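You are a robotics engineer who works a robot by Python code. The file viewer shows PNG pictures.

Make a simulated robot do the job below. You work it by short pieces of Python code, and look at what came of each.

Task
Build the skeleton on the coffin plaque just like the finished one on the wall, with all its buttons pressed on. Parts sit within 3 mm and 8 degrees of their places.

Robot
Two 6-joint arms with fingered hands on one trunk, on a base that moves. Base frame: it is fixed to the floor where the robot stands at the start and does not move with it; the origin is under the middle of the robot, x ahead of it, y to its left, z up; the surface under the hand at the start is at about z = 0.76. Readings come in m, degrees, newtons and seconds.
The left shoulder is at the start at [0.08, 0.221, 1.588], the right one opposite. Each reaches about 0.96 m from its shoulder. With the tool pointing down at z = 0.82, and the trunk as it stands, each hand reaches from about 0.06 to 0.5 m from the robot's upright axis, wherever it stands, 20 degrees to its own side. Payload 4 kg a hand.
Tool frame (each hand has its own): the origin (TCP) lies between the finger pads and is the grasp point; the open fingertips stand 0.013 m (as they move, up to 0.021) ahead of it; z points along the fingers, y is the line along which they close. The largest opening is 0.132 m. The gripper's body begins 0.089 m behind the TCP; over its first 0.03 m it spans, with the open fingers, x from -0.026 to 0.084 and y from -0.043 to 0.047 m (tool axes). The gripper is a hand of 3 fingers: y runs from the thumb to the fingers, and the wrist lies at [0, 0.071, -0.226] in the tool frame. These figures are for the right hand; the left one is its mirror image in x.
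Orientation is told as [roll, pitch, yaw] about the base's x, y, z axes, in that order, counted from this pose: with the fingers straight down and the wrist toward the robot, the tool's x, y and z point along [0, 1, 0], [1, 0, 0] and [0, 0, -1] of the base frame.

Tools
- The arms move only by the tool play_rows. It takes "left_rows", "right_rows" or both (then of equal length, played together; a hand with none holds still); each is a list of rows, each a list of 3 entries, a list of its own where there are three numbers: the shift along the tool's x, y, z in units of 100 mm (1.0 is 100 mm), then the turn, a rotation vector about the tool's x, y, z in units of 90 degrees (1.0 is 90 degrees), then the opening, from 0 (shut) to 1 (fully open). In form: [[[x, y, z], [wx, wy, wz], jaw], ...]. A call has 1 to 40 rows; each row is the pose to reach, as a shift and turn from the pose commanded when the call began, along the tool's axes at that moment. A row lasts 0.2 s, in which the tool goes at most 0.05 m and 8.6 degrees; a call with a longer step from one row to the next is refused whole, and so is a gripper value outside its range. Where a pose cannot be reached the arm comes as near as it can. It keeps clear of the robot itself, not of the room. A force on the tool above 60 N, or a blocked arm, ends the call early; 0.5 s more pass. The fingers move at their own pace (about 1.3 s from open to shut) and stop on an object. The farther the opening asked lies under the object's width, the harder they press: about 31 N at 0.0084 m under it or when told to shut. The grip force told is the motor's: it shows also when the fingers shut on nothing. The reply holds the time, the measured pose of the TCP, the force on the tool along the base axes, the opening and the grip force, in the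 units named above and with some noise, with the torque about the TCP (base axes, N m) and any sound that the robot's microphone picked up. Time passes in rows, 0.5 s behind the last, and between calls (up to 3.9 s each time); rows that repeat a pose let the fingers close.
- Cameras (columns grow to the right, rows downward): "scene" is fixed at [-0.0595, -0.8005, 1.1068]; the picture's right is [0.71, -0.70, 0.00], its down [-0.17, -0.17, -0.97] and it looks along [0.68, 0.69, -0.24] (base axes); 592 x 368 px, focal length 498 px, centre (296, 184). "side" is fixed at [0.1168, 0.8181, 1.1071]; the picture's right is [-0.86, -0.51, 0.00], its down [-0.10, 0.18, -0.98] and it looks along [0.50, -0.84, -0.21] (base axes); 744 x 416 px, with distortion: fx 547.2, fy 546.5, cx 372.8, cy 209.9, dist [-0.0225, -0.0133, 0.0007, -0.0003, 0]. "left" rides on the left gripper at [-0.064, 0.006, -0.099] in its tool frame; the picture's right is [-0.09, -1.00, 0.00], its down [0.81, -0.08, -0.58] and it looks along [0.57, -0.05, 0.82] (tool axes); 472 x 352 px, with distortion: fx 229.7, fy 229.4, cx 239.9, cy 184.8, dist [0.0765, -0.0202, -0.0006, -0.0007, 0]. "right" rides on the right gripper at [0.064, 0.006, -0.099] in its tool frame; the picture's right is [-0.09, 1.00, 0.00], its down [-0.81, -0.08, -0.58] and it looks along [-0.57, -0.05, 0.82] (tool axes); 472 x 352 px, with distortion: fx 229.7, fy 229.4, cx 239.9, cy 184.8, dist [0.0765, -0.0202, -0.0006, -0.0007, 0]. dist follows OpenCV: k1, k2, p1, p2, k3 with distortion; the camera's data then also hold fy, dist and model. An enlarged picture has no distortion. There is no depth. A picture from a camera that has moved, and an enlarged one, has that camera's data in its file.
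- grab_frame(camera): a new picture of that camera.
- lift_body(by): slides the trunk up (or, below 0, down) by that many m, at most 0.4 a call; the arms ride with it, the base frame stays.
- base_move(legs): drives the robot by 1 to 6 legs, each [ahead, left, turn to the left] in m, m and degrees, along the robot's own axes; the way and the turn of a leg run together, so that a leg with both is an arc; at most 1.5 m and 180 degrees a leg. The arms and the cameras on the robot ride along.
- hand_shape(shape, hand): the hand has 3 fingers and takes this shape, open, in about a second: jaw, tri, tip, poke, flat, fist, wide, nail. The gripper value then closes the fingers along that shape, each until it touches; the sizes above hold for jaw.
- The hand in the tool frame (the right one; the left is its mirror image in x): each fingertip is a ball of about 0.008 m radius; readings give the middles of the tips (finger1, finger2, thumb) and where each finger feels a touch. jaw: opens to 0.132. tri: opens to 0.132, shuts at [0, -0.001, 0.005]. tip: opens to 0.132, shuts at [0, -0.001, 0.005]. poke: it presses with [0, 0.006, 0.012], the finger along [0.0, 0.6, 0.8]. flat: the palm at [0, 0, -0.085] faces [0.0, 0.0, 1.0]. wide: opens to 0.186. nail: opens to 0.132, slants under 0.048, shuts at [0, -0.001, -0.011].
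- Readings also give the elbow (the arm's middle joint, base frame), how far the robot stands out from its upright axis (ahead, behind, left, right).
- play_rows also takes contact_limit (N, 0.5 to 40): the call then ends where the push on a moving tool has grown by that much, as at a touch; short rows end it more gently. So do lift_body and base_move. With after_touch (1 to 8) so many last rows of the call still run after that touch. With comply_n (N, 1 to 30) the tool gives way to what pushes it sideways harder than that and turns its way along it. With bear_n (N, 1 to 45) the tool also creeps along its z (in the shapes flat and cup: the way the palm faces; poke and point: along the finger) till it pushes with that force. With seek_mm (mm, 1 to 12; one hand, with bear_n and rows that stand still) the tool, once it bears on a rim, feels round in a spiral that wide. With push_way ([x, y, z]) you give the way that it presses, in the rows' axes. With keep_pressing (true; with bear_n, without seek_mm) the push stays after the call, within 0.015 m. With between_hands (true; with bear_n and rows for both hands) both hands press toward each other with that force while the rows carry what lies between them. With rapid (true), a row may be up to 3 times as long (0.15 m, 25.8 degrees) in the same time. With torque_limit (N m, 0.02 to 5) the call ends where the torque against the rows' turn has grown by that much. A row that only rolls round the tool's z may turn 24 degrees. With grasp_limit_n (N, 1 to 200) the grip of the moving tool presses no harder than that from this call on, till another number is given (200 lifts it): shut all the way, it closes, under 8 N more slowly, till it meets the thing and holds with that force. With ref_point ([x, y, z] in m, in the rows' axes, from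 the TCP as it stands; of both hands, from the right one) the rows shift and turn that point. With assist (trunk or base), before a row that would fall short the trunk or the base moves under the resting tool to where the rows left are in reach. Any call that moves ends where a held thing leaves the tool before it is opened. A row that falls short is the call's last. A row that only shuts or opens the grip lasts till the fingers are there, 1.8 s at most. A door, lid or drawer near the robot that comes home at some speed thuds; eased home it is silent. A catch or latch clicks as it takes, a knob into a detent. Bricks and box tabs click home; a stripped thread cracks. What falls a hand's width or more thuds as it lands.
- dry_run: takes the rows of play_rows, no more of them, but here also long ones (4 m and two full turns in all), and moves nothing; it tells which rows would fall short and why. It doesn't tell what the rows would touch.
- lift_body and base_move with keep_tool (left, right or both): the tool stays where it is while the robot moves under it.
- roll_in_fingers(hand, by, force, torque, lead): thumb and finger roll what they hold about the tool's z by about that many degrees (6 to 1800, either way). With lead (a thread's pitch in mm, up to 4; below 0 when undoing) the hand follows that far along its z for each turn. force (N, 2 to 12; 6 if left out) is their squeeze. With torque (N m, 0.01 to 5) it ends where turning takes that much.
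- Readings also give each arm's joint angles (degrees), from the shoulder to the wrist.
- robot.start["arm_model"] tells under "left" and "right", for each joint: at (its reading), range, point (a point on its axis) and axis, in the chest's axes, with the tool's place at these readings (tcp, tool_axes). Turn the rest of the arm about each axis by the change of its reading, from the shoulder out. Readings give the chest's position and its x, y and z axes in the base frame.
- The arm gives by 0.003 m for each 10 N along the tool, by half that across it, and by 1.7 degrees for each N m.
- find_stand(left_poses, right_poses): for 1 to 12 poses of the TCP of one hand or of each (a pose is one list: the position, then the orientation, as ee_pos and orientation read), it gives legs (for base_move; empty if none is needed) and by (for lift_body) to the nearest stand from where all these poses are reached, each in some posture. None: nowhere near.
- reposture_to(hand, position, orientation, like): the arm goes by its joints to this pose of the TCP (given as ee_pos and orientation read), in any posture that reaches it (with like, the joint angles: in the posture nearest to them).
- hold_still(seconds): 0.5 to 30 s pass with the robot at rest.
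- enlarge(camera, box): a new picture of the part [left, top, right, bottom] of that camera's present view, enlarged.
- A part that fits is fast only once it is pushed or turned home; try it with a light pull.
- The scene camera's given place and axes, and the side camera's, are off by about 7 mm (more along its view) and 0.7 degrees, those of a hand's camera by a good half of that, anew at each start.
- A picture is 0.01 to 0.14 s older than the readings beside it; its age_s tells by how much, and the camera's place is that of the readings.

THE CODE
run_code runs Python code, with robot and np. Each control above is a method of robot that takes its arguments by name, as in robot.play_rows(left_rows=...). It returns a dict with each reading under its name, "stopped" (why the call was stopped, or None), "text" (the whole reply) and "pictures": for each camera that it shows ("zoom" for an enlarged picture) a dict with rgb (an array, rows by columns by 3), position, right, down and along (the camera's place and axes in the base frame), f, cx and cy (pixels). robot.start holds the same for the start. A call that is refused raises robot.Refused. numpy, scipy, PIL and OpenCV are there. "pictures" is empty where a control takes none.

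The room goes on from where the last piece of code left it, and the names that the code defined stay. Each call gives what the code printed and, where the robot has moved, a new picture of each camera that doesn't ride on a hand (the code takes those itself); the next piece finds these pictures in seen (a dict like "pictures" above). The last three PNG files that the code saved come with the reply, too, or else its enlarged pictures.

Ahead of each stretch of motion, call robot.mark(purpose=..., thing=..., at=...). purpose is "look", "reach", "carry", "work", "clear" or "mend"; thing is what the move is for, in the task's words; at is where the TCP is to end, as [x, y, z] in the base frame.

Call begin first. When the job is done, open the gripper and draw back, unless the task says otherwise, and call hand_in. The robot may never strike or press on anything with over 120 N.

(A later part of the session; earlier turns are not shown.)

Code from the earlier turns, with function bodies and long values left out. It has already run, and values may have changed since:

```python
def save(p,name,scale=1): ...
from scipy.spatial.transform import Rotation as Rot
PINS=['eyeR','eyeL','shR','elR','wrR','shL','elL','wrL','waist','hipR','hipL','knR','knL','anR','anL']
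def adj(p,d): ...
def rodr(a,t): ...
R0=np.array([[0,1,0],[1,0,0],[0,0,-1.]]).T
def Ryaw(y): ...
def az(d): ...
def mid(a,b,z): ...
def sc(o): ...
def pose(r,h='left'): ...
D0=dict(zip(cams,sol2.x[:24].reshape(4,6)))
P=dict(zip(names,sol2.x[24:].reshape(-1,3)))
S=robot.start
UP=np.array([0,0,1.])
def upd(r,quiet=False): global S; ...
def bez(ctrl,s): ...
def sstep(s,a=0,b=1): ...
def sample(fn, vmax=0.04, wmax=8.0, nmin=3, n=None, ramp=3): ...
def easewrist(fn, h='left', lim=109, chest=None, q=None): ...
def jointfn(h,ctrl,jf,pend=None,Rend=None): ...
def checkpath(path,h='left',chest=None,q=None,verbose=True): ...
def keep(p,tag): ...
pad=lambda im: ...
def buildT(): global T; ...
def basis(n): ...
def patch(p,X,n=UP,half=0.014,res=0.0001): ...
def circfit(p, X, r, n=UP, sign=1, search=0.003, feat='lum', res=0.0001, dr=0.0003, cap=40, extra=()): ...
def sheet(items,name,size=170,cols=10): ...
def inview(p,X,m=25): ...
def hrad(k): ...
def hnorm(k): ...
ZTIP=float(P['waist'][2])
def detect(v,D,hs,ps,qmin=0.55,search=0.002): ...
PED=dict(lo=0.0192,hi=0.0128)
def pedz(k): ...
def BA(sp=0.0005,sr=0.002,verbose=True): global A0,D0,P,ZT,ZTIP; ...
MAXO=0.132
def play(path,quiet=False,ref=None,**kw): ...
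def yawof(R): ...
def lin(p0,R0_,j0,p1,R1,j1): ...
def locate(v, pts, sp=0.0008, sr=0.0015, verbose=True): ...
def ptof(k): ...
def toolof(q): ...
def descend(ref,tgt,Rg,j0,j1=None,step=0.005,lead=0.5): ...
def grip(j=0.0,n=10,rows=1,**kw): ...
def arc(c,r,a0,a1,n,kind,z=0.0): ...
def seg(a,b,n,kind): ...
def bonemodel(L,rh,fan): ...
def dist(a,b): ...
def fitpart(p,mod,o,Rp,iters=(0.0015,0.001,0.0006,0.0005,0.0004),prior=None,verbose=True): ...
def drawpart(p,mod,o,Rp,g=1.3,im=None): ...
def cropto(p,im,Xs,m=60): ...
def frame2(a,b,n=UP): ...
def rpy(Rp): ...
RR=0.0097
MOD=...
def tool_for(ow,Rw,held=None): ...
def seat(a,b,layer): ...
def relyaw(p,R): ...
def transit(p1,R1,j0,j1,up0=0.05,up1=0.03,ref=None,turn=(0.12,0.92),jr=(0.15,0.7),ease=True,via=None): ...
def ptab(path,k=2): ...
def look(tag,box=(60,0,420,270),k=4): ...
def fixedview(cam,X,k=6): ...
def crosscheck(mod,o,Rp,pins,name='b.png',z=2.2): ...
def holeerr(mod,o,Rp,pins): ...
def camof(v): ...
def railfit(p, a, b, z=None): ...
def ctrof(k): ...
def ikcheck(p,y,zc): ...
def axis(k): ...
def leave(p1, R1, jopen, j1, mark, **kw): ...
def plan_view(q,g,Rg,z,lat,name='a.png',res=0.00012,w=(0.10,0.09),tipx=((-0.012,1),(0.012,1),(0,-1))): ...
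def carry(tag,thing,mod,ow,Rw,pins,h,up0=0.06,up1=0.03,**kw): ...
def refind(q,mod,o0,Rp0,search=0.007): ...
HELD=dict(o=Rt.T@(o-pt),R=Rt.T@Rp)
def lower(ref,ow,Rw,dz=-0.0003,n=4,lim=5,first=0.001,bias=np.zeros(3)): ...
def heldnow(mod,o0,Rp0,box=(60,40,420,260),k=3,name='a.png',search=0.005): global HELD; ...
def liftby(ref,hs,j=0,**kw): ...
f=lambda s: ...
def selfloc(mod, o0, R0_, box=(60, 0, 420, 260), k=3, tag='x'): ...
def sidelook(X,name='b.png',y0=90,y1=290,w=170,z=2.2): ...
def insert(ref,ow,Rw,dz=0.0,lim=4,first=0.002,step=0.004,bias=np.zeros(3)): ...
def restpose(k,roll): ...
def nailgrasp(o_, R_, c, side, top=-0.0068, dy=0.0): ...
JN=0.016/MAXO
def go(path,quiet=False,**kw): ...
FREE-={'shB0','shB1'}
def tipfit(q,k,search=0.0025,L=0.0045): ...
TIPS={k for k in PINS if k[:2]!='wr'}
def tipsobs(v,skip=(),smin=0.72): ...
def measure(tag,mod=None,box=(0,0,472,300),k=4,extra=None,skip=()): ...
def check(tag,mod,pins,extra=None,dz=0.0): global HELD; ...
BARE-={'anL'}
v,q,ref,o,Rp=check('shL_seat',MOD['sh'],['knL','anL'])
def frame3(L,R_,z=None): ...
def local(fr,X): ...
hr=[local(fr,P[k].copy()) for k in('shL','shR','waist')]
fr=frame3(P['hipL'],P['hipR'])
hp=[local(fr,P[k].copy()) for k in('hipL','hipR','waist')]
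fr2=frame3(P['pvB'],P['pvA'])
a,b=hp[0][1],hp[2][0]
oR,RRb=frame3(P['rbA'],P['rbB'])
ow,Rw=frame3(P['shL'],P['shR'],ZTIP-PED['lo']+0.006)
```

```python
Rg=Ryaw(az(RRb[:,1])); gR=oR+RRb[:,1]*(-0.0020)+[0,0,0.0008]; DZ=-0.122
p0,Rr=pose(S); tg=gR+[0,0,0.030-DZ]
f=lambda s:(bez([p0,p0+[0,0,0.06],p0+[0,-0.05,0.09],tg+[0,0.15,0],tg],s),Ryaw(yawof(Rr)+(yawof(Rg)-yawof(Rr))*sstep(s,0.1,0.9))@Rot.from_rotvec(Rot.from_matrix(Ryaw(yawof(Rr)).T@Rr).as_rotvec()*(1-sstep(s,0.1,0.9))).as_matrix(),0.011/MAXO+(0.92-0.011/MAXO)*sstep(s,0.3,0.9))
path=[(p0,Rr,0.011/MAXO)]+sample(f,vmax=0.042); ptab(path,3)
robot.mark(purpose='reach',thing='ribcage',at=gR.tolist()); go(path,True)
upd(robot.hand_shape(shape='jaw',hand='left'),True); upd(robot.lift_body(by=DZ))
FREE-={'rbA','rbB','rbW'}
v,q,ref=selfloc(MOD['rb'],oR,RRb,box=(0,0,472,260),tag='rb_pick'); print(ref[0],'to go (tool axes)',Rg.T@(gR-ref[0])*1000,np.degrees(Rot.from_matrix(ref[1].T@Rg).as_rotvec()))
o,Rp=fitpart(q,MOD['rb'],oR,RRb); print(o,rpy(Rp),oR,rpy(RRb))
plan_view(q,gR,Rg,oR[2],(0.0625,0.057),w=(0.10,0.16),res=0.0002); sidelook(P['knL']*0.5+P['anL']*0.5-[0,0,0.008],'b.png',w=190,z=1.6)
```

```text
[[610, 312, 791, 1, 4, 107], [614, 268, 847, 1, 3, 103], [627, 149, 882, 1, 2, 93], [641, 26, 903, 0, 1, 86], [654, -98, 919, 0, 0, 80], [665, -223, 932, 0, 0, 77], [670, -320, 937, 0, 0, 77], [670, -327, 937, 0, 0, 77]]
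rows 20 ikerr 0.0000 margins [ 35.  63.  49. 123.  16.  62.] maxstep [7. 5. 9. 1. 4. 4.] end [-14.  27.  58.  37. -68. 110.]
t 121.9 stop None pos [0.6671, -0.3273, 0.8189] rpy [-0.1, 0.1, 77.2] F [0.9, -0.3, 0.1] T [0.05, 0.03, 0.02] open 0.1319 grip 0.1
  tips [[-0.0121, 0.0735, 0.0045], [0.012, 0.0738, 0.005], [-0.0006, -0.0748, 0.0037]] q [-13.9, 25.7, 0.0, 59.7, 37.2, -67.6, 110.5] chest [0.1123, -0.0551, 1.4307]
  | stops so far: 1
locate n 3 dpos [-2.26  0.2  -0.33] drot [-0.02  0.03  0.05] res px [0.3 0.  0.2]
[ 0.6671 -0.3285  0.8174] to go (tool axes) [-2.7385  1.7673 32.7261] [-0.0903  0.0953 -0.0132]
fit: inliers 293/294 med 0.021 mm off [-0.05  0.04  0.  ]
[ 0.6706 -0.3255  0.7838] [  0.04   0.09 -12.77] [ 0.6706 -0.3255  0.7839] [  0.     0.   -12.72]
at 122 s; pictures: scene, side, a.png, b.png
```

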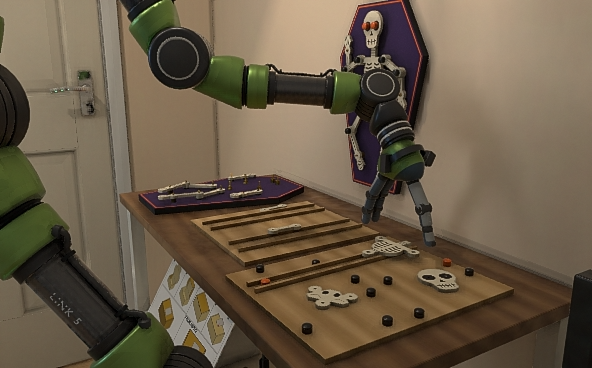

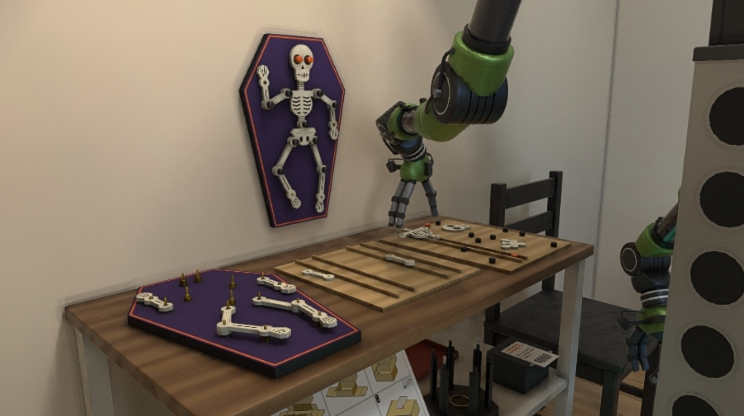

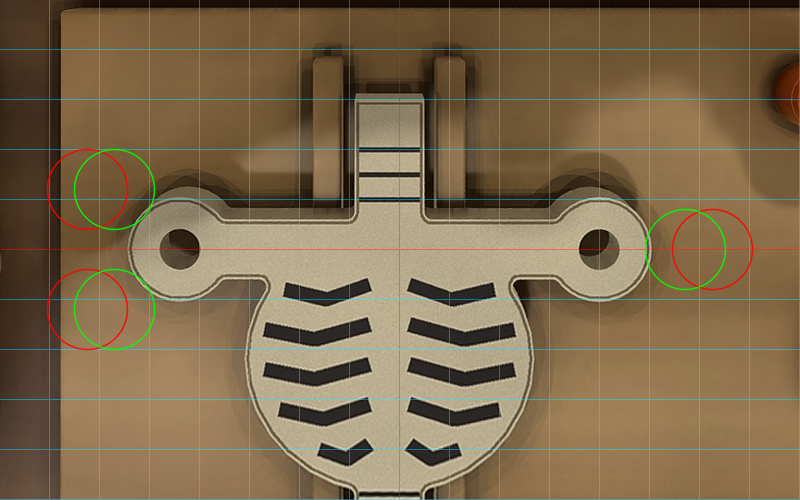

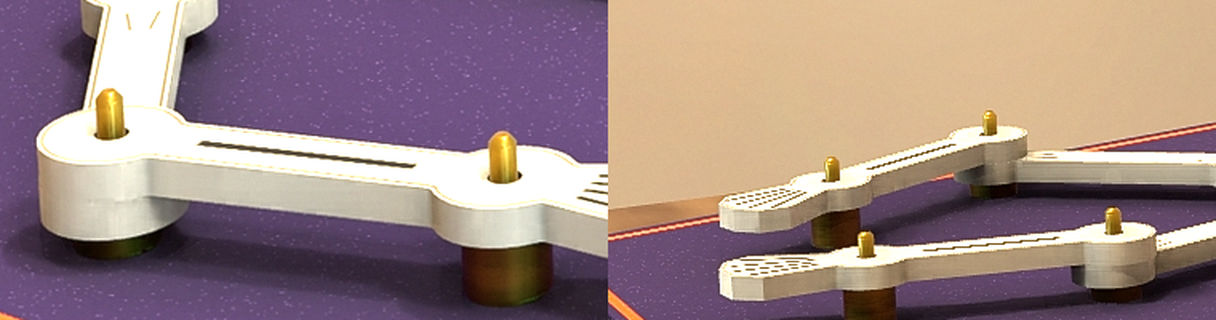

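```python
gR=oR+RRb[:,1]*(-0.0020)+[0,0,0.0002]
play(descend(ref,gR,Rg,1.0,0.108/MAXO,step=0.005),ref=ref,contact_limit=3)
grip(0.0,8)
ref,o,Rp=heldnow(MOD['rb'],oR,RRb,box=(30,40,450,280),name=None); sidelook(oR,z=1.6,w=240)
```

```text
t 123.8 stop None pos [0.671, -0.3271, 0.7837] rpy [0.0, 0.0, 77.2] F [0.4, 0.1, -0.2] T [-0.01, 0.03, -0.01] open 0.1091 grip 0.0
  tips [[-0.0118, 0.0618, 0.0045], [0.0123, 0.0617, 0.0049], [-0.0001, -0.0635, 0.0033]] q [-13.6, 28.1, 0.0, 49.9, 39.4, -62.0, 105.2] chest [0.1126, -0.0554, 1.4307]
  | left joints allow a turn about the tool's z of: [40.0, -50.0] | stops so far: 1
t 125.1 stop None pos [0.671, -0.327, 0.7837] rpy [-0.1, 0.0, 77.2] F [-0.2, 0.6, 0.3] T [0.01, 0.01, 0.01] open 0.0958 grip 7.1
  tips [[-0.0116, 0.0567, 0.0048], [0.0122, 0.0539, 0.0054], [-0.0001, -0.0559, 0.004]] q [-13.6, 28.1, 0.0, 49.9, 39.4, -62.0, 105.2] chest [0.1125, -0.0553, 1.4307]
  | left_mean force: [-0.06, 0.14, 0.0] | left_touch: [[-0.0082, 0.0524, 0.0051], [0.0075, 0.0524, 0.0068], [0.0014, -0.0501, 0.0043]] | right_mean force: [-0.13, -0.01, 0.09] | left joints allow a turn about the tool's z of: [40.0, -50.0] | stops so far: 1
hole q [0.63, 1.0, 1.0] [np.float64(4.08), np.float64(4.11), np.float64(4.07)]
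fit: inliers 233/294 med 0.020 mm off [-0.04  0.03  0.  ]
tool [ 0.6697 -0.3272  0.7832] part [ 0.6704 -0.325   0.7847] [ -0.19  -0.09 -14.55] in tool [-0.21  2.25 -1.5 ] [ -0.11  -0.06 178.22]
at 125 s; pictures: scene, side, b.png
```

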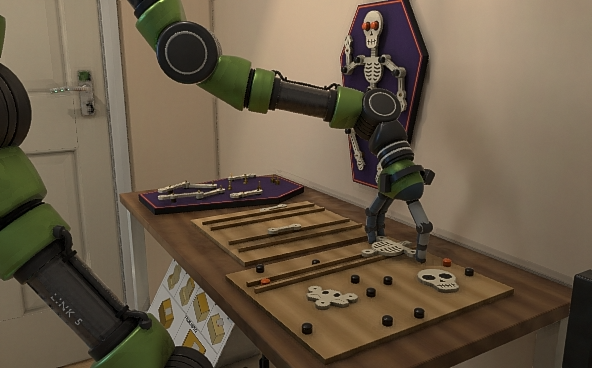

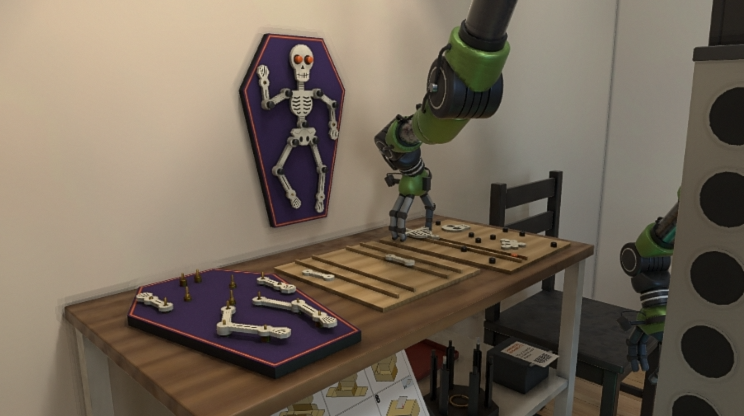

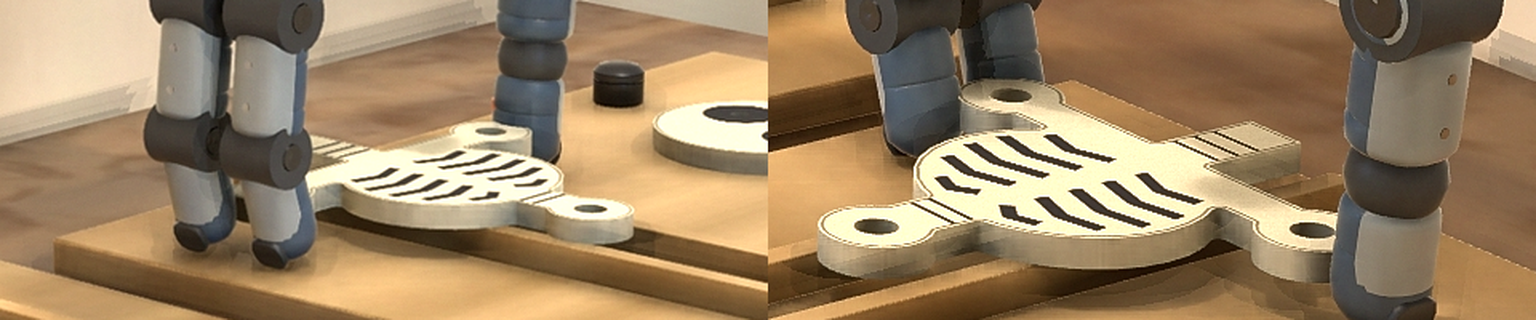

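```python
robot.mark(purpose='carry',thing='ribcage',at=tool_for(ow,Rw)[0].tolist())
liftby(ref,[0.003,0.007,0.011,0.011])
ref,o,Rp=heldnow(MOD['rb'],o+[0,0,0.011],Rp,box=(30,40,450,280),name=None); sidelook(o,z=1.6,w=240)
```

```text
t 126.1 stop None pos [0.6709, -0.328, 0.7937] rpy [-0.1, 0.0, 77.2] F [-0.6, 0.6, -0.4] T [0.0, 0.03, 0.01] open 0.096 grip 8.0
  tips [[-0.0116, 0.0567, 0.0048], [0.012, 0.0537, 0.0071], [-0.0001, -0.0559, 0.004]] q [-13.6, 27.3, 0.0, 52.9, 38.7, -63.7, 106.8] chest [0.1125, -0.0554, 1.4307]
  | left_touch: [[-0.0077, 0.0519, 0.0044], [0.0066, 0.0501, 0.0056], [0.001, -0.0494, 0.0038]] | left joints allow a turn about the tool's z of: [40.0, -50.0] | stops so far: 1
hole q [0.64, 1.0, 0.94] [np.float64(3.92), np.float64(3.94), np.float64(3.84)]
fit: inliers 232/294 med 0.017 mm off [-0.04  0.03  0.  ]
tool [ 0.6708 -0.3287  0.7917] part [ 0.6713 -0.3269  0.793 ] [ -0.16  -1.25 -14.6 ] in tool [-0.1   1.8  -1.37] [ -0.19  -1.1  178.16]
at 126 s; pictures: scene, side, b.png
```

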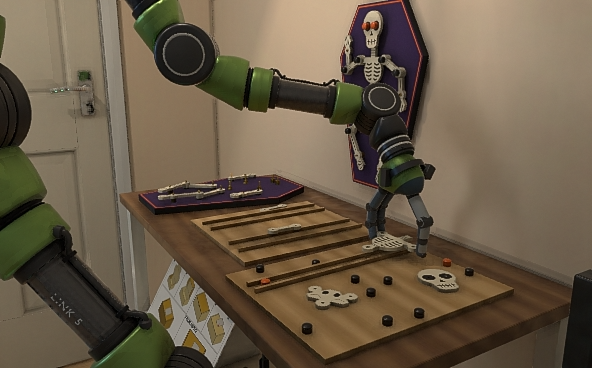

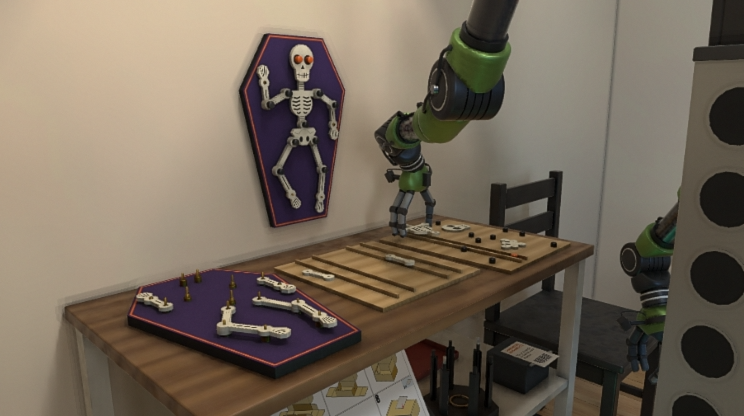

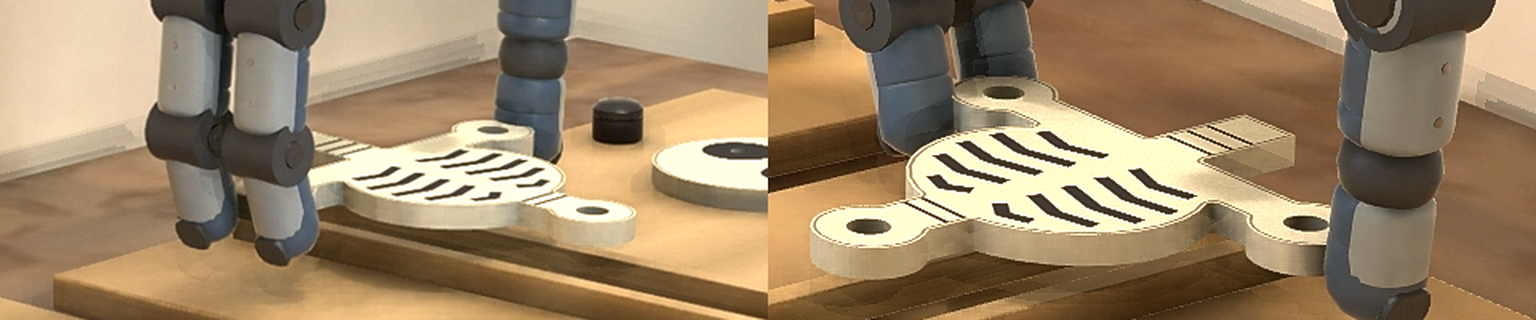

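```python
v,q,ref,o,Rp=carry('rb_hover','ribcage',MOD['rb'],ow,Rw,['shL','shR','waist'],0.029,up0=0.05,up1=0.025)
```

```text
[[671, -327, 805, 0, 0, 77], [690, -237, 835, 0, 0, 77], [715, -118, 841, 0, 0, 77], [740, 2, 841, 1, 0, 78], [765, 121, 839, 1, 0, 78], [784, 211, 824, 1, 0, 78], [784, 212, 817, 1, 0, 78]]
rows 17 ikerr 0.0000 margins [ 60.  80.  53. 124.   7.  62.] maxstep [5. 3. 7. 1. 5. 5.] end [  47.   28.   57.   34. -106.   63.]
t 130.6 stop None pos [0.7849, 0.215, 0.8188] rpy [1.1, -0.3, 77.7] F [1.2, -0.1, 0.1] T [-0.02, 0.01, 0.01] open 0.096 grip 8.4
  tips [[-0.0119, 0.0554, 0.0049], [0.012, 0.0537, 0.0071], [-0.0001, -0.0559, 0.004]] q [47.6, 27.6, 0.0, 56.9, 33.9, -105.6, 62.0] chest [0.1137, -0.0528, 1.4308]
  | left_touch: [[-0.0079, 0.052, 0.005], [0.0068, 0.0501, 0.0057], [0.0009, -0.05, 0.0042]] | left joints allow a turn about the tool's z of: [30.0, -100.0] | stops so far: 1
[] tips ['hipL', 'hipR']
locate n 2 dpos [ 0.63 -0.52  0.74] drot [-0.03 -0.03 -0.01] res px [0.3 0.2]
hole q [1.0, 1.0, 1.0] [np.float64(4.05), np.float64(4.06), np.float64(4.02)]
fit: inliers 258/294 med 0.013 mm off [-0.04  0.03  0.  ]
slip mm [-0.12  0.01  0.08] deg [ 0.01 -0.34  0.08]
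tool [0.7845 0.2137 0.8176] part [0.7851 0.2154 0.8189] [  0.01  -0.44 -14.24] in tool [-0.2  1.8 -1.3]
hole-pin mm {'shL': [0.79, 1.52, 14.12], 'shR': [0.5, 1.6, 14.02], 'waist': [0.72, 1.84, 13.56]}
at 131 s; pictures: scene, side, b.png
```

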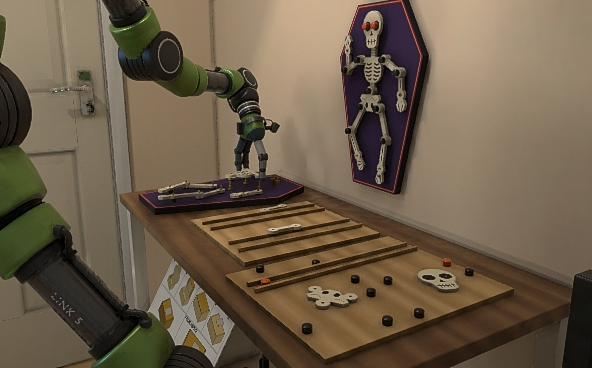

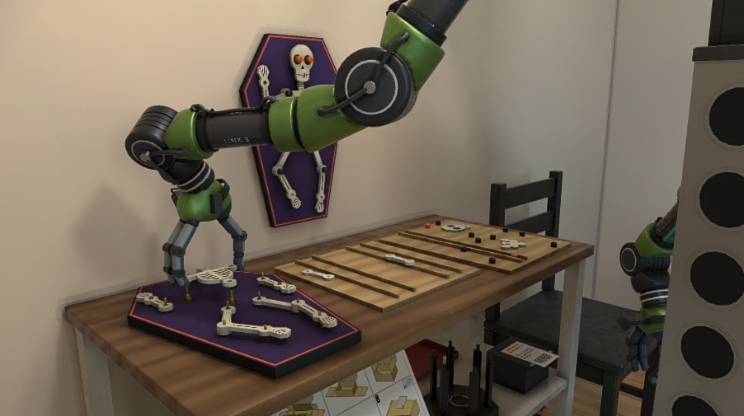

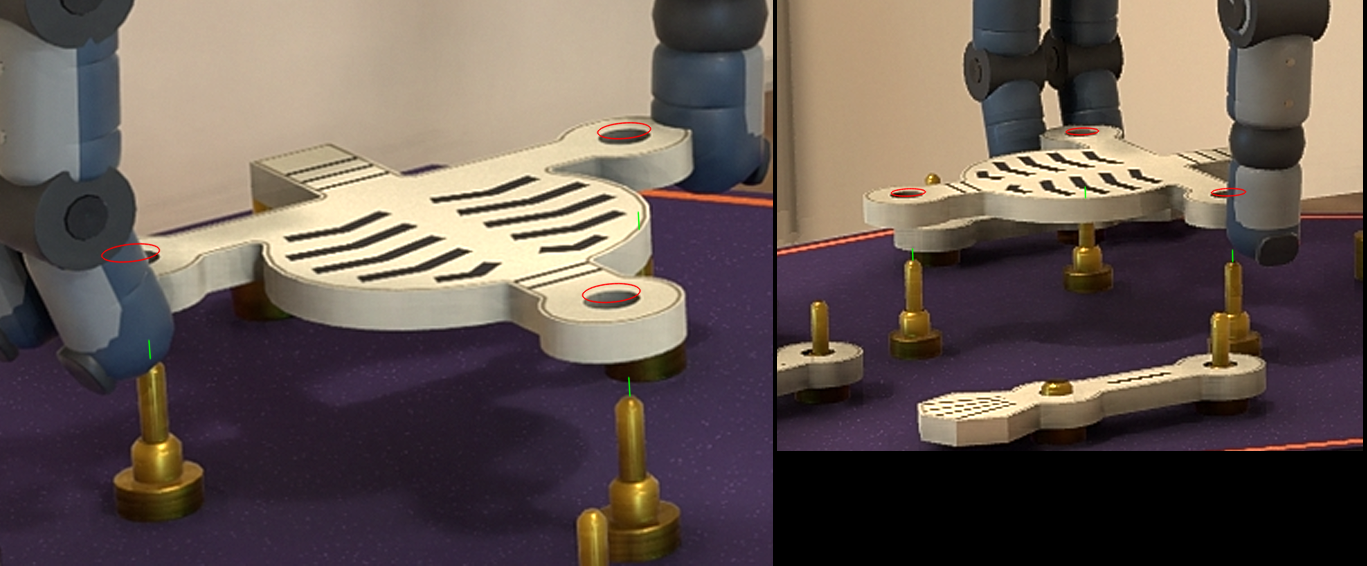

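```python
insert(ref,ow,Rw,dz=0.0028,first=0.003,lim=4,step=0.0045)
BARE-={'shL','shR','waist'}
v,q,ref,o,Rp=check('rb_seat',MOD['rb'],['shL','shR','waist']); print('seat z',ow[2])
```

```text
t 132.5 stop None pos [0.7841, 0.212, 0.7922] rpy [1.8, -0.1, 78.1] F [0.1, -0.9, 1.2] T [0.01, 0.0, -0.01] open 0.0953 grip 8.1
  tips [[-0.0117, 0.0568, 0.0049], [0.0117, 0.0536, 0.0049], [0.0007, -0.0564, 0.0049]] q [47.3, 29.6, 0.0, 49.1, 33.3, -100.9, 59.8] chest [0.1137, -0.0526, 1.4308]
  | left_touch: [[-0.0081, 0.0522, 0.0053], [0.0069, 0.0507, 0.0042], [0.001, -0.05, 0.0055]] | left joints allow a turn about the tool's z of: [240.0, -100.0] | stops so far: 1
[] tips []
hole q [0.79, 0.81, 0.81] [np.float64(4.08), np.float64(4.08), np.float64(4.13)]
fit: inliers 222/294 med 0.020 mm off [-0.05  0.04  0.  ]
slip mm [-0.06  0.33 -0.1 ] deg [-0.14  0.96  0.02]
tool [0.785  0.2109 0.7923] part [0.7857 0.2129 0.7937] [ -0.12   1.43 -13.81] in tool [-0.3  2.1 -1.4]
hole-pin mm {'shL': [1.03, -0.88, -11.18], 'shR': [1.34, -0.95, -11.1], 'waist': [1.16, -1.11, -9.5]}
seat z 0.7898367910619783
at 132 s; pictures: scene, side, b.png
```

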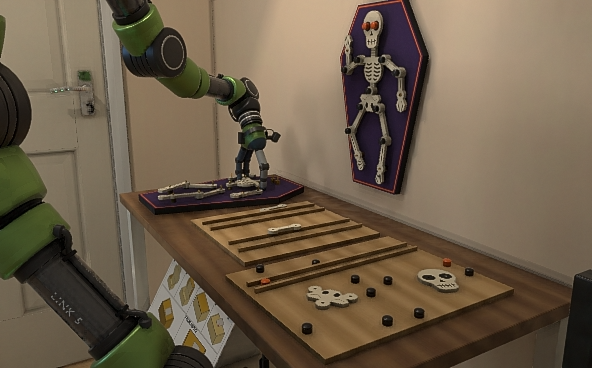

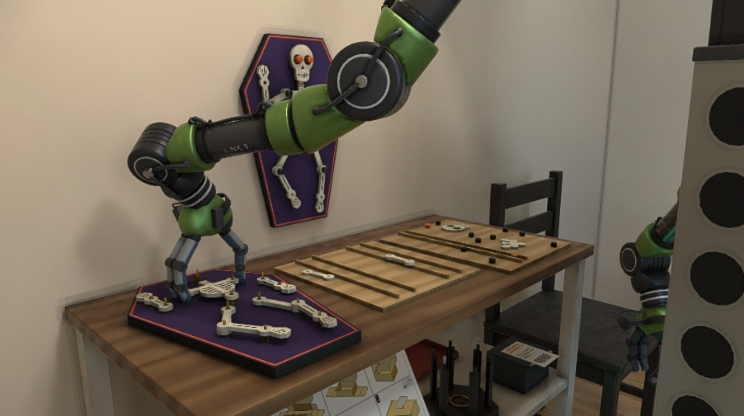

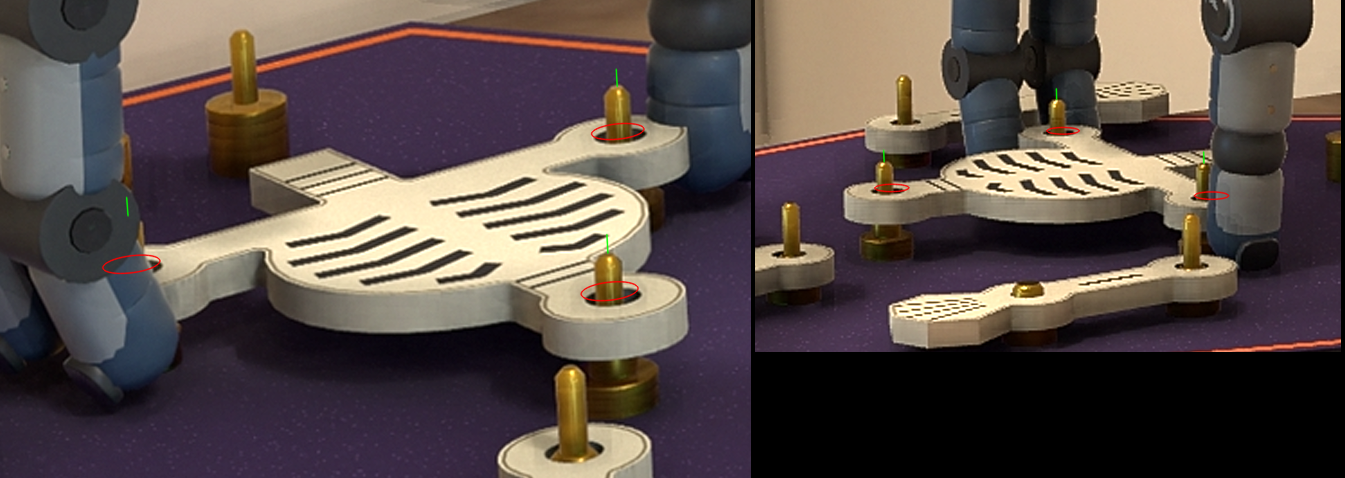

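```python
oU,RU=restpose('uaA',0); yU=az(RU[:,0])+90; Rg=Ryaw(yU); gU=oU+Rg[:,1]*0.0019
leave(np.r_[gU[:2],0.817],Rg,0.109/MAXO,0.92,dict(purpose='reach',thing='upper arm bone',at=[float(gU[0]),float(gU[1]),0.768]),up0=0.045,up1=0.02)
upd(robot.hand_shape(shape='nail',hand='left'),True)
FREE-={'uaA0','uaA1'}
v,q,ref=selfloc(MOD['ua'],oU,RU,box=(60,0,420,260),tag='uaA_high'); print(ref[0])
sidelook((P['shL']+P['shR']+P['waist'])/3-[0,0,0.012],'b.png',w=240,z=1.8)
```

```text
[[784, 212, 792, 2, 0, 78], [765, 174, 831, 1, 0, 79], [716, 75, 835, 0, 0, 84], [696, 33, 817, 0, 0, 85], [696, 33, 817, 0, 0, 85]]
rows 10 ikerr 0.0000 margins [ 60.  71.  48. 124.   7.  82.] maxstep [4. 5. 9. 2. 3. 6.] end [ 28.   5.  89.  40. -96.  90.]
t 136.4 stop None pos [0.6942, 0.0333, 0.8177] rpy [-0.1, -0.1, 85.1] F [1.2, 0.0, -0.4] T [-0.02, 0.0, 0.0] open 0.1213 grip 0.0
  tips [[-0.0123, 0.0687, 0.0046], [0.012, 0.069, 0.0052], [0.0001, -0.0702, 0.0043]] q [28.5, 4.6, 0.0, 88.8, 39.9, -95.7, 88.4] chest [0.1124, -0.0535, 1.4312]
  | left joints allow a turn about the tool's z of: [30.0, -80.0] | stops so far: 1
locate n 2 dpos [-0.5  -0.21 -0.65] drot [-0.    0.03 -0.02] res px [0.3 0.2]
[0.6939 0.0326 0.8157]
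at 137 s; pictures: scene, side, b.png
```

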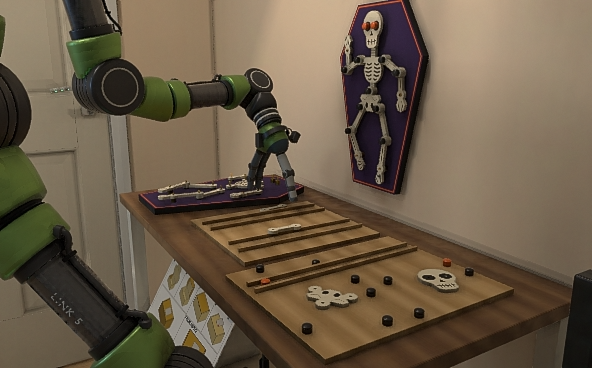

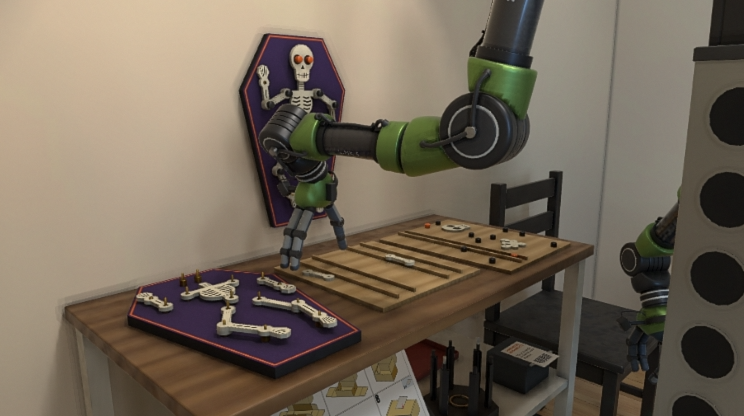

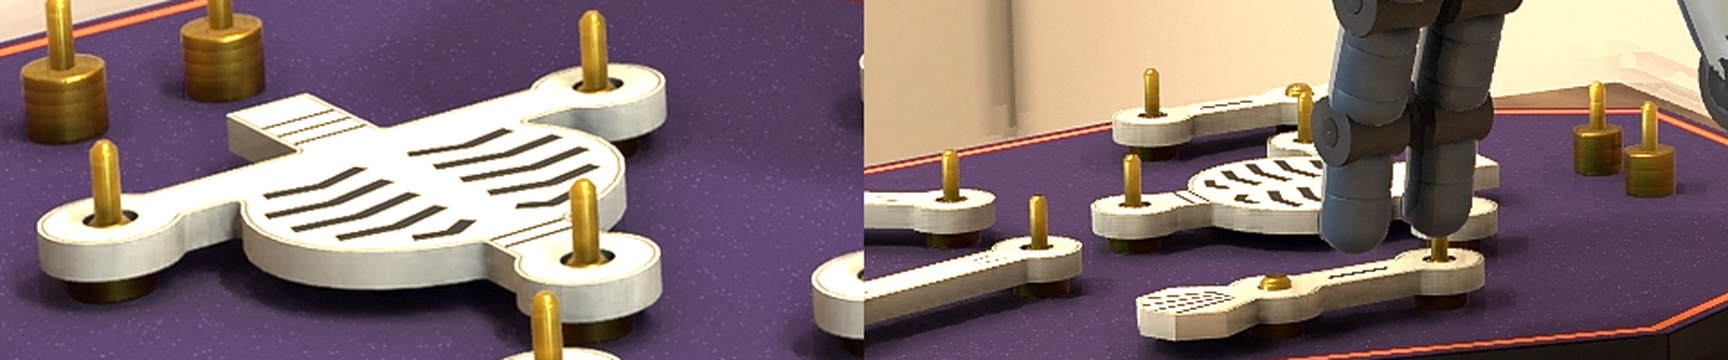

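```python
J=0.009/MAXO; tg=np.r_[gU[:2],0.7825]
play([(ref[0]+(tg-ref[0])*s**1.6,Rg,J) for s in np.arange(1,9)/8]+[(tg,Rg,J)],ref=ref,grasp_limit_n=200,quiet=True)
v,q,ref=selfloc(MOD['ua'],oU,RU,tag='uaA_pick'); print(ref[0],'to go',Rg.T@(tg-ref[0])*1000)
tg=np.r_[gU[:2],0.7655]
play(descend(ref,tg,Rg,J,step=0.0035),ref=ref,contact_limit=3)
grip(0.0,4.5,bear_n=3)
ref,o,Rp=heldnow(MOD['ua'],oU,RU); sidelook(oU,z=1.6)
```

```text
locate n 2 dpos [-0.12 -0.64  1.08] drot [-0.03  0.02 -0.02] res px [0.2 0.2]
[0.6961 0.0322 0.7827] to go [0.3411 0.5084 0.2056]
t 141.7 stop stopped in row 5 (left hand): the force on the tool changed by as much as was asked; the commanded pose now lies on the row's line, as far along as the tool got pos [0.697, 0.0339, 0.7689] rpy [0.0, 0.2, 85.3] F [0.7, 1.9, 0.3] T [-0.03, -0.02, 0.03] open 0.0086 grip 0.1
  tips [[-0.0126, 0.012, -0.0104], [0.012, 0.0129, -0.0112], [-0.0005, -0.013, -0.0117]] q [28.8, 5.9, 0.0, 79.2, 40.1, -89.3, 82.7] chest [0.1125, -0.0533, 1.4312]
  | left_touch: [-, -, [0.0009, -0.0214, -0.0077]] | left joints allow a turn about the tool's z of: [50.0, -80.0] | stops so far: 1 | stopped in row 5 (left hand): the force on the tool changed by as much as was asked; the commanded pose now lies on the row's line, as far along as the tool got
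t 142.7 stop None pos [0.6968, 0.0326, 0.7692] rpy [-0.2, 0.2, 85.1] F [0.7, -0.3, 2.0] T [-0.01, -0.03, 0.01] open 0.0035 grip 5.2
  tips [[-0.0121, 0.0102, -0.0099], [0.012, 0.0102, -0.0116], [0.0003, -0.0105, -0.0135]] q [28.7, 5.9, 0.0, 79.4, 40.1, -89.4, 82.8] chest [0.1121, -0.0536, 1.4312]
  | left_touch: [[-0.0124, 0.0037, -0.004], [0.0121, 0.0049, -0.0042], [0.0002, -0.007, -0.0042]] | left joints allow a turn about the tool's z of: [50.0, -80.0] | stops so far: 1
hole q [1.0, 0.73] [np.float64(2.47), np.float64(2.47)]
fit: inliers 208/256 med 0.021 mm off [-0.04  0.01 -0.01]
tool [0.6956 0.0327 0.7687] part [0.6953 0.0312 0.7757] [ 0.36  0.44 -5.95] in tool [ 0.2  -1.46 -6.99] [  0.58   0.63 178.93]
at 143 s; pictures: scene, side, a.png, b.png
```

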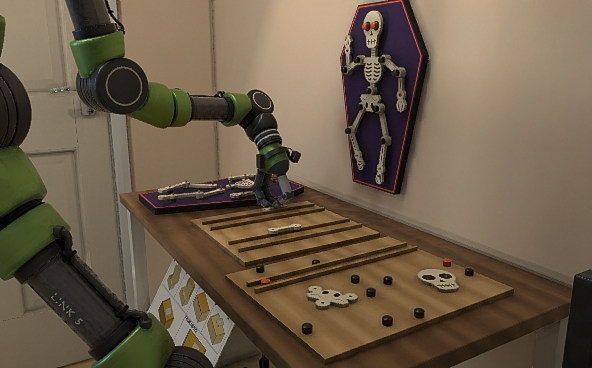

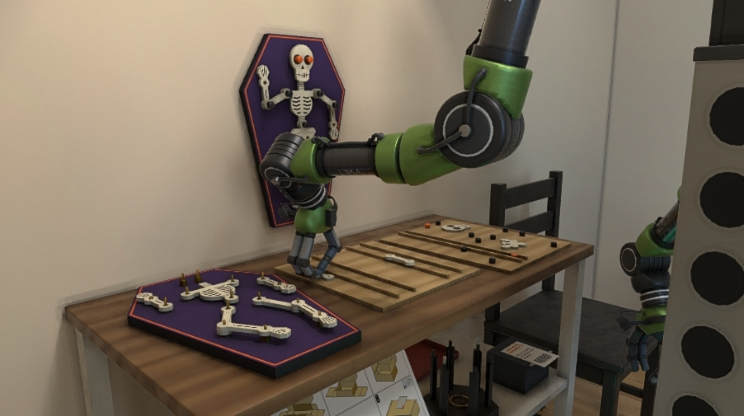

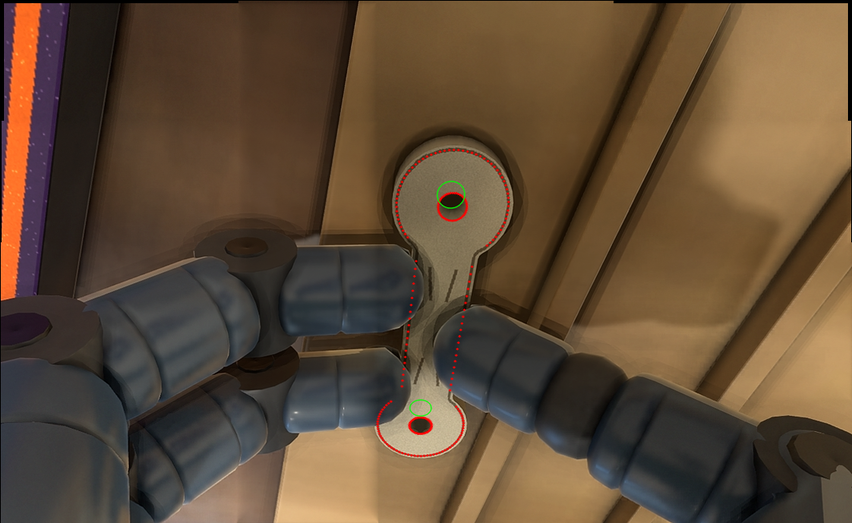

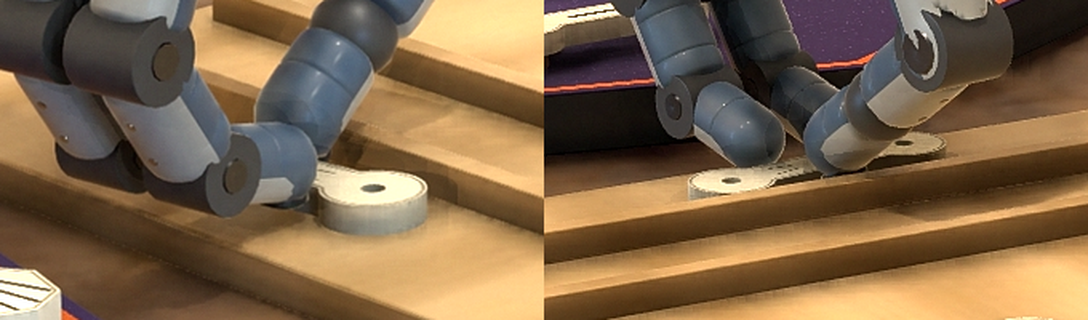

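```python
HELD['o'][2]=-0.006
ow,Rw=seat('elR','shR',1)
v,q,ref,o,Rp=carry('uaR_hover','upper arm bone',MOD['ua'],ow,Rw,['elR','shR'],0.019,up0=0.065,up1=0.025)
```

```text
[[697, 33, 779, 0, 0, 85], [714, 68, 828, 0, 0, 98], [739, 121, 831, 0, 0, 121], [755, 155, 815, -1, 1, 137], [755, 156, 809, -1, 1, 137]]
rows 11 ikerr 0.0000 margins [ 65.  72.  57. 124.  20.  53.] maxstep [2. 0. 4. 1. 4. 5.] end [ 42.   7.  85.  35. -70. 118.]
t 145.3 stop None pos [0.7541, 0.1561, 0.8084] rpy [-0.4, 0.4, 137.1] F [-0.3, -0.5, 0.3] T [0.01, -0.01, 0.01] open 0.0024 grip 4.5
  tips [[-0.0118, 0.0095, -0.0099], [0.012, 0.0102, -0.0116], [0.0002, -0.0099, -0.0122]] q [42.3, 6.8, 0.0, 84.8, 34.9, -70.1, 117.3] chest [0.1126, -0.0532, 1.4312]
  | left_touch: [[-0.0122, 0.0035, -0.0029], [0.0129, 0.0034, -0.0027], [-0.0005, -0.0076, -0.0027]] | left joints allow a turn about the tool's z of: [80.0, -40.0] | stops so far: 1
[] tips ['waist']
locate n 1 dpos [-0.15  0.55  0.11] drot [0.01 0.   0.01] res px [0.]
hole q [1.0, 1.0] [np.float64(2.46), np.float64(2.48)]
fit: inliers 208/256 med 0.019 mm off [-0.04  0.01 -0.01]
slip mm [-0.03 -0.64 -0.34] deg [-3.56  0.05  0.09]
tool [0.754  0.1554 0.8079] part [0.7554 0.1538 0.8143] [ 3.78  0.24 46.  ] in tool [ 0.2 -2.1 -6.3]
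hole-pin mm {'elR': [-1.02, -0.47, 9.52], 'shR': [-1.08, -0.54, 9.28]}
at 145 s; pictures: scene, side, b.png
```

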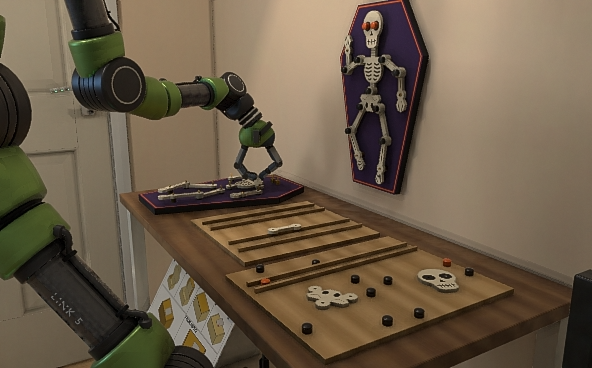

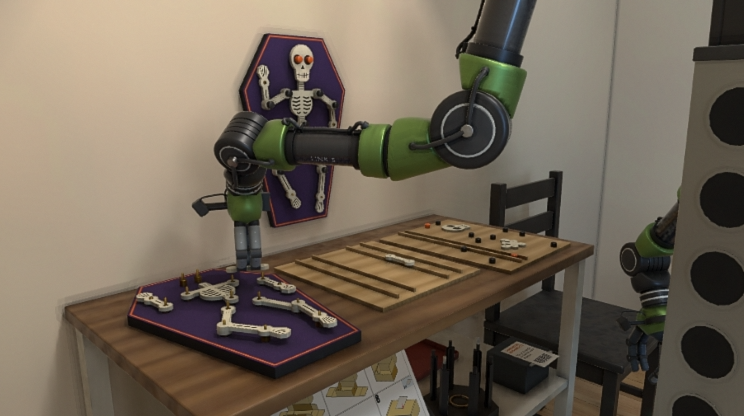

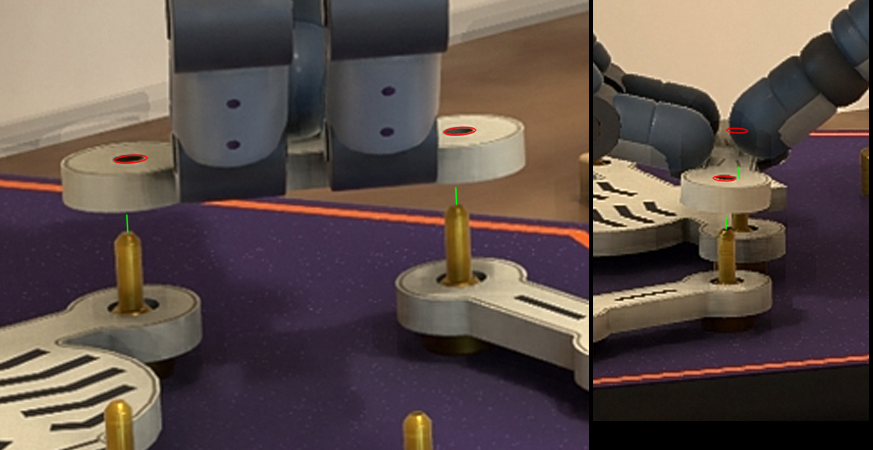

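```python
def rollpart(Rw,deg): return Rw@rodr(np.array([1.,0,0]),np.radians(deg))
insert(ref,ow,rollpart(Rw,1.5),dz=0.0005,first=0.0015,lim=3)
v,q,ref,o,Rp=check('uaR_seat',MOD['ua'],['elR','shR']); print('seat z',ow[2])
```

```text
t 147.0 stop None pos [0.7555, 0.157, 0.7909] rpy [-0.8, 2.8, 137.1] F [-1.1, -1.7, -0.1] T [-0.03, -0.02, 0.02] open 0.0037 grip 4.3
  tips [[-0.0114, 0.0097, -0.01], [0.012, 0.0102, -0.0116], [0.0001, -0.0102, -0.0127]] q [43.3, 6.4, 0.0, 81.7, 38.3, -66.7, 113.2] chest [0.1122, -0.0534, 1.4312]
  | left_touch: [[-0.0106, 0.0047, -0.0042], [0.0131, 0.0048, -0.0041], [-0.0009, -0.007, -0.0032]] | left joints allow a turn about the tool's z of: [100.0, -40.0] | stops so far: 1
[] tips ['waist']
locate n 1 dpos [-0.67  1.24 -0.19] drot [0.02 0.01 0.02] res px [0.1]
hole q [0.69, 0.66] [np.float64(2.49), np.float64(2.5)]
fit: inliers 160/256 med 0.024 mm off [-0.02 -0.03 -0.01]
slip mm [-0.09  0.87 -0.48] deg [4.29 0.85 0.02]
tool [0.7557 0.1558 0.7905] part [0.7562 0.1551 0.7974] [-2.93  0.7  45.79] in tool [ 0.1 -1.2 -6.8]
hole-pin mm {'elR': [-0.01, 0.57, -7.17], 'shR': [0.07, 0.37, -7.82]}
seat z 0.7961007128458183
at 147 s; pictures: scene, side, b.png
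```

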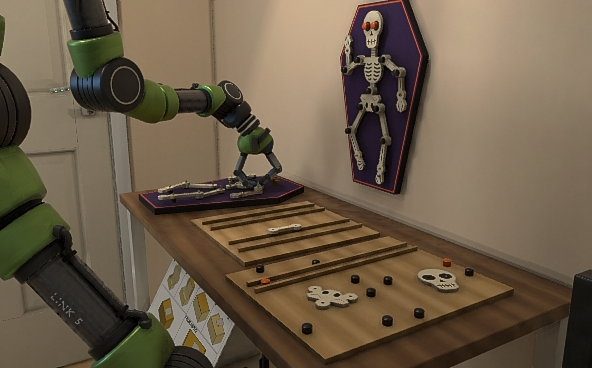

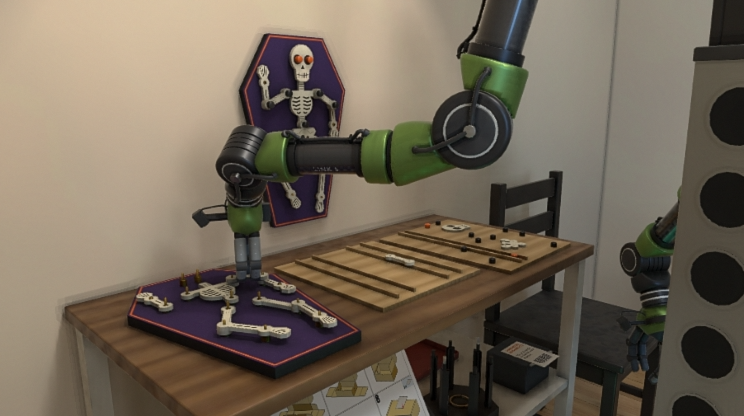

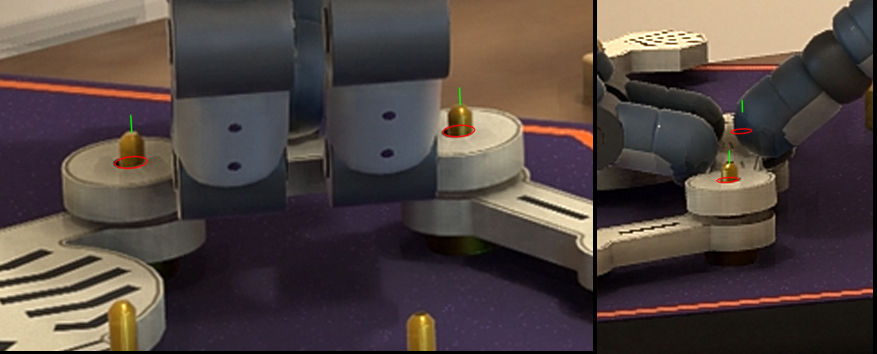

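```python
oS,RS=restpose('uaB',0); gS,Rg=nailgrasp(oS,RS,0.0,1,top=-0.0070,dy=0.0006); print(gS,rpy(Rg@R0.T))
leave(gS-Rg[:,2]*0.015,Rg,0.011/MAXO,JN,dict(purpose='reach',thing='second upper arm bone',at=gS.tolist()),up0=0.045,up1=0.03,jr=(0.3,0.8))
FREE-={'uaB0','uaB1'}
v,q,ref=selfloc(MOD['ua'],oS,RS,box=(60,0,420,260),tag='uaB_pick'); print(ref[0],'to go (tool axes)',Rg.T@(gS-ref[0])*1000,np.degrees(Rot.from_matrix(ref[1].T@Rg).as_rotvec()))
o,Rp=fitpart(q,MOD['ua'],oS,RS); print(o,rpy(Rp))
if np.linalg.norm(o-oS)<0.0012:
    play(descend(ref,gS,Rg,JN,step=0.0035),ref=ref,contact_limit=3)
    grip(0.0,4.5)
    ref,o,Rp=heldnow(MOD['ua'],oS,RS,name=None)
sidelook(oS,z=1.6); sidelook(P['elR']*0.5+P['shR']*0.5-[0,0,0.008],'a.png',w=190,z=1.6)
```

```text
[ 0.5965 -0.11    0.7767] [ 0.08  0.   75.33]
[[756, 157, 791, -1, 3, 137], [730, 114, 828, -1, 2, 129], [670, 13, 833, 0, 1, 106], [614, -81, 826, 0, 0, 83], [596, -110, 792, 0, 0, 75], [596, -110, 792, 0, 0, 75]]
rows 13 ikerr 0.0000 margins [ 64.  62.  46. 125.  27.  54.] maxstep [5. 2. 5. 1. 4. 3.] end [  5.  -3.  94.  39. -85.  98.]
t 150.7 stop None pos [0.5976, -0.1114, 0.7913] rpy [0.1, -0.1, 75.5] F [0.1, 0.4, 0.4] T [0.0, 0.01, 0.04] open 0.0146 grip 0.1
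  tips [[-0.0123, 0.0159, -0.0113], [0.0119, 0.0162, -0.0098], [0.0006, -0.0167, -0.0119]] q [4.5, -3.2, 0.0, 93.5, 39.4, -84.3, 97.6] chest [0.112, -0.0538, 1.4312]
  | left joints allow a turn about the tool's z of: [50.0, -60.0] | stops so far: 1
locate n 2 dpos [-0.67  0.7   0.92] drot [0.01 0.01 0.01] res px [0.1 0.1]
[ 0.5978 -0.1118  0.7917] to go (tool axes) [ 1.7127  1.4051 14.9773] [ 0.2651 -0.0432  0.0812]
fit: inliers 238/256 med 0.015 mm off [-0.05  0.01  0.01]
[ 0.5962 -0.1108  0.7835] [  0.42   0.36 -14.72]
t 152.2 stop None pos [0.5963, -0.1096, 0.7783] rpy [0.0, 0.3, 75.5] F [-0.9, -0.8, 0.5] T [-0.01, 0.03, 0.0] open 0.0146 grip 0.0
  tips [[-0.0123, 0.0159, -0.0113], [0.0119, 0.0162, -0.0098], [0.0006, -0.0167, -0.0119]] q [5.0, -3.3, 0.0, 91.0, 40.2, -82.4, 95.4] chest [0.112, -0.0539, 1.4312]
  | left joints allow a turn about the tool's z of: [60.0, -60.0] | stops so far: 1
t 153.4 stop None pos [0.5959, -0.1094, 0.7775] rpy [0.1, 0.4, 75.6] F [1.1, -1.2, 3.1] T [-0.03, 0.02, 0.03] open 0.004 grip 4.8
  tips [[-0.0118, 0.0093, -0.0111], [0.0116, 0.0101, -0.0109], [0.0002, -0.0103, -0.0122]] q [4.9, -3.3, 0.0, 91.1, 40.2, -82.5, 95.5] chest [0.1115, -0.0536, 1.4302]
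  | left_mean force: [0.09, -0.15, 1.41] | left_touch: [[-0.0141, 0.0042, -0.0037], [0.0098, 0.0044, -0.0043], [0.002, -0.0076, -0.0026]] | right_mean force: [-0.19, -0.12, 0.0] | left joints allow a turn about the tool's z of: [60.0, -60.0] | stops so far: 1
hole q [1.0, 1.0] [np.float64(2.44), np.float64(2.45)]
fit: inliers 200/256 med 0.020 mm off [-0.04  0.01 -0.01]
tool [ 0.5961 -0.1102  0.7767] part [ 0.5962 -0.1122  0.7832] [  4.03   0.33 -14.25] in tool [-0.56 -1.94 -6.54] [   4.43    0.31 -179.69]
at 153 s; pictures: scene, side, b.png, a.png
```

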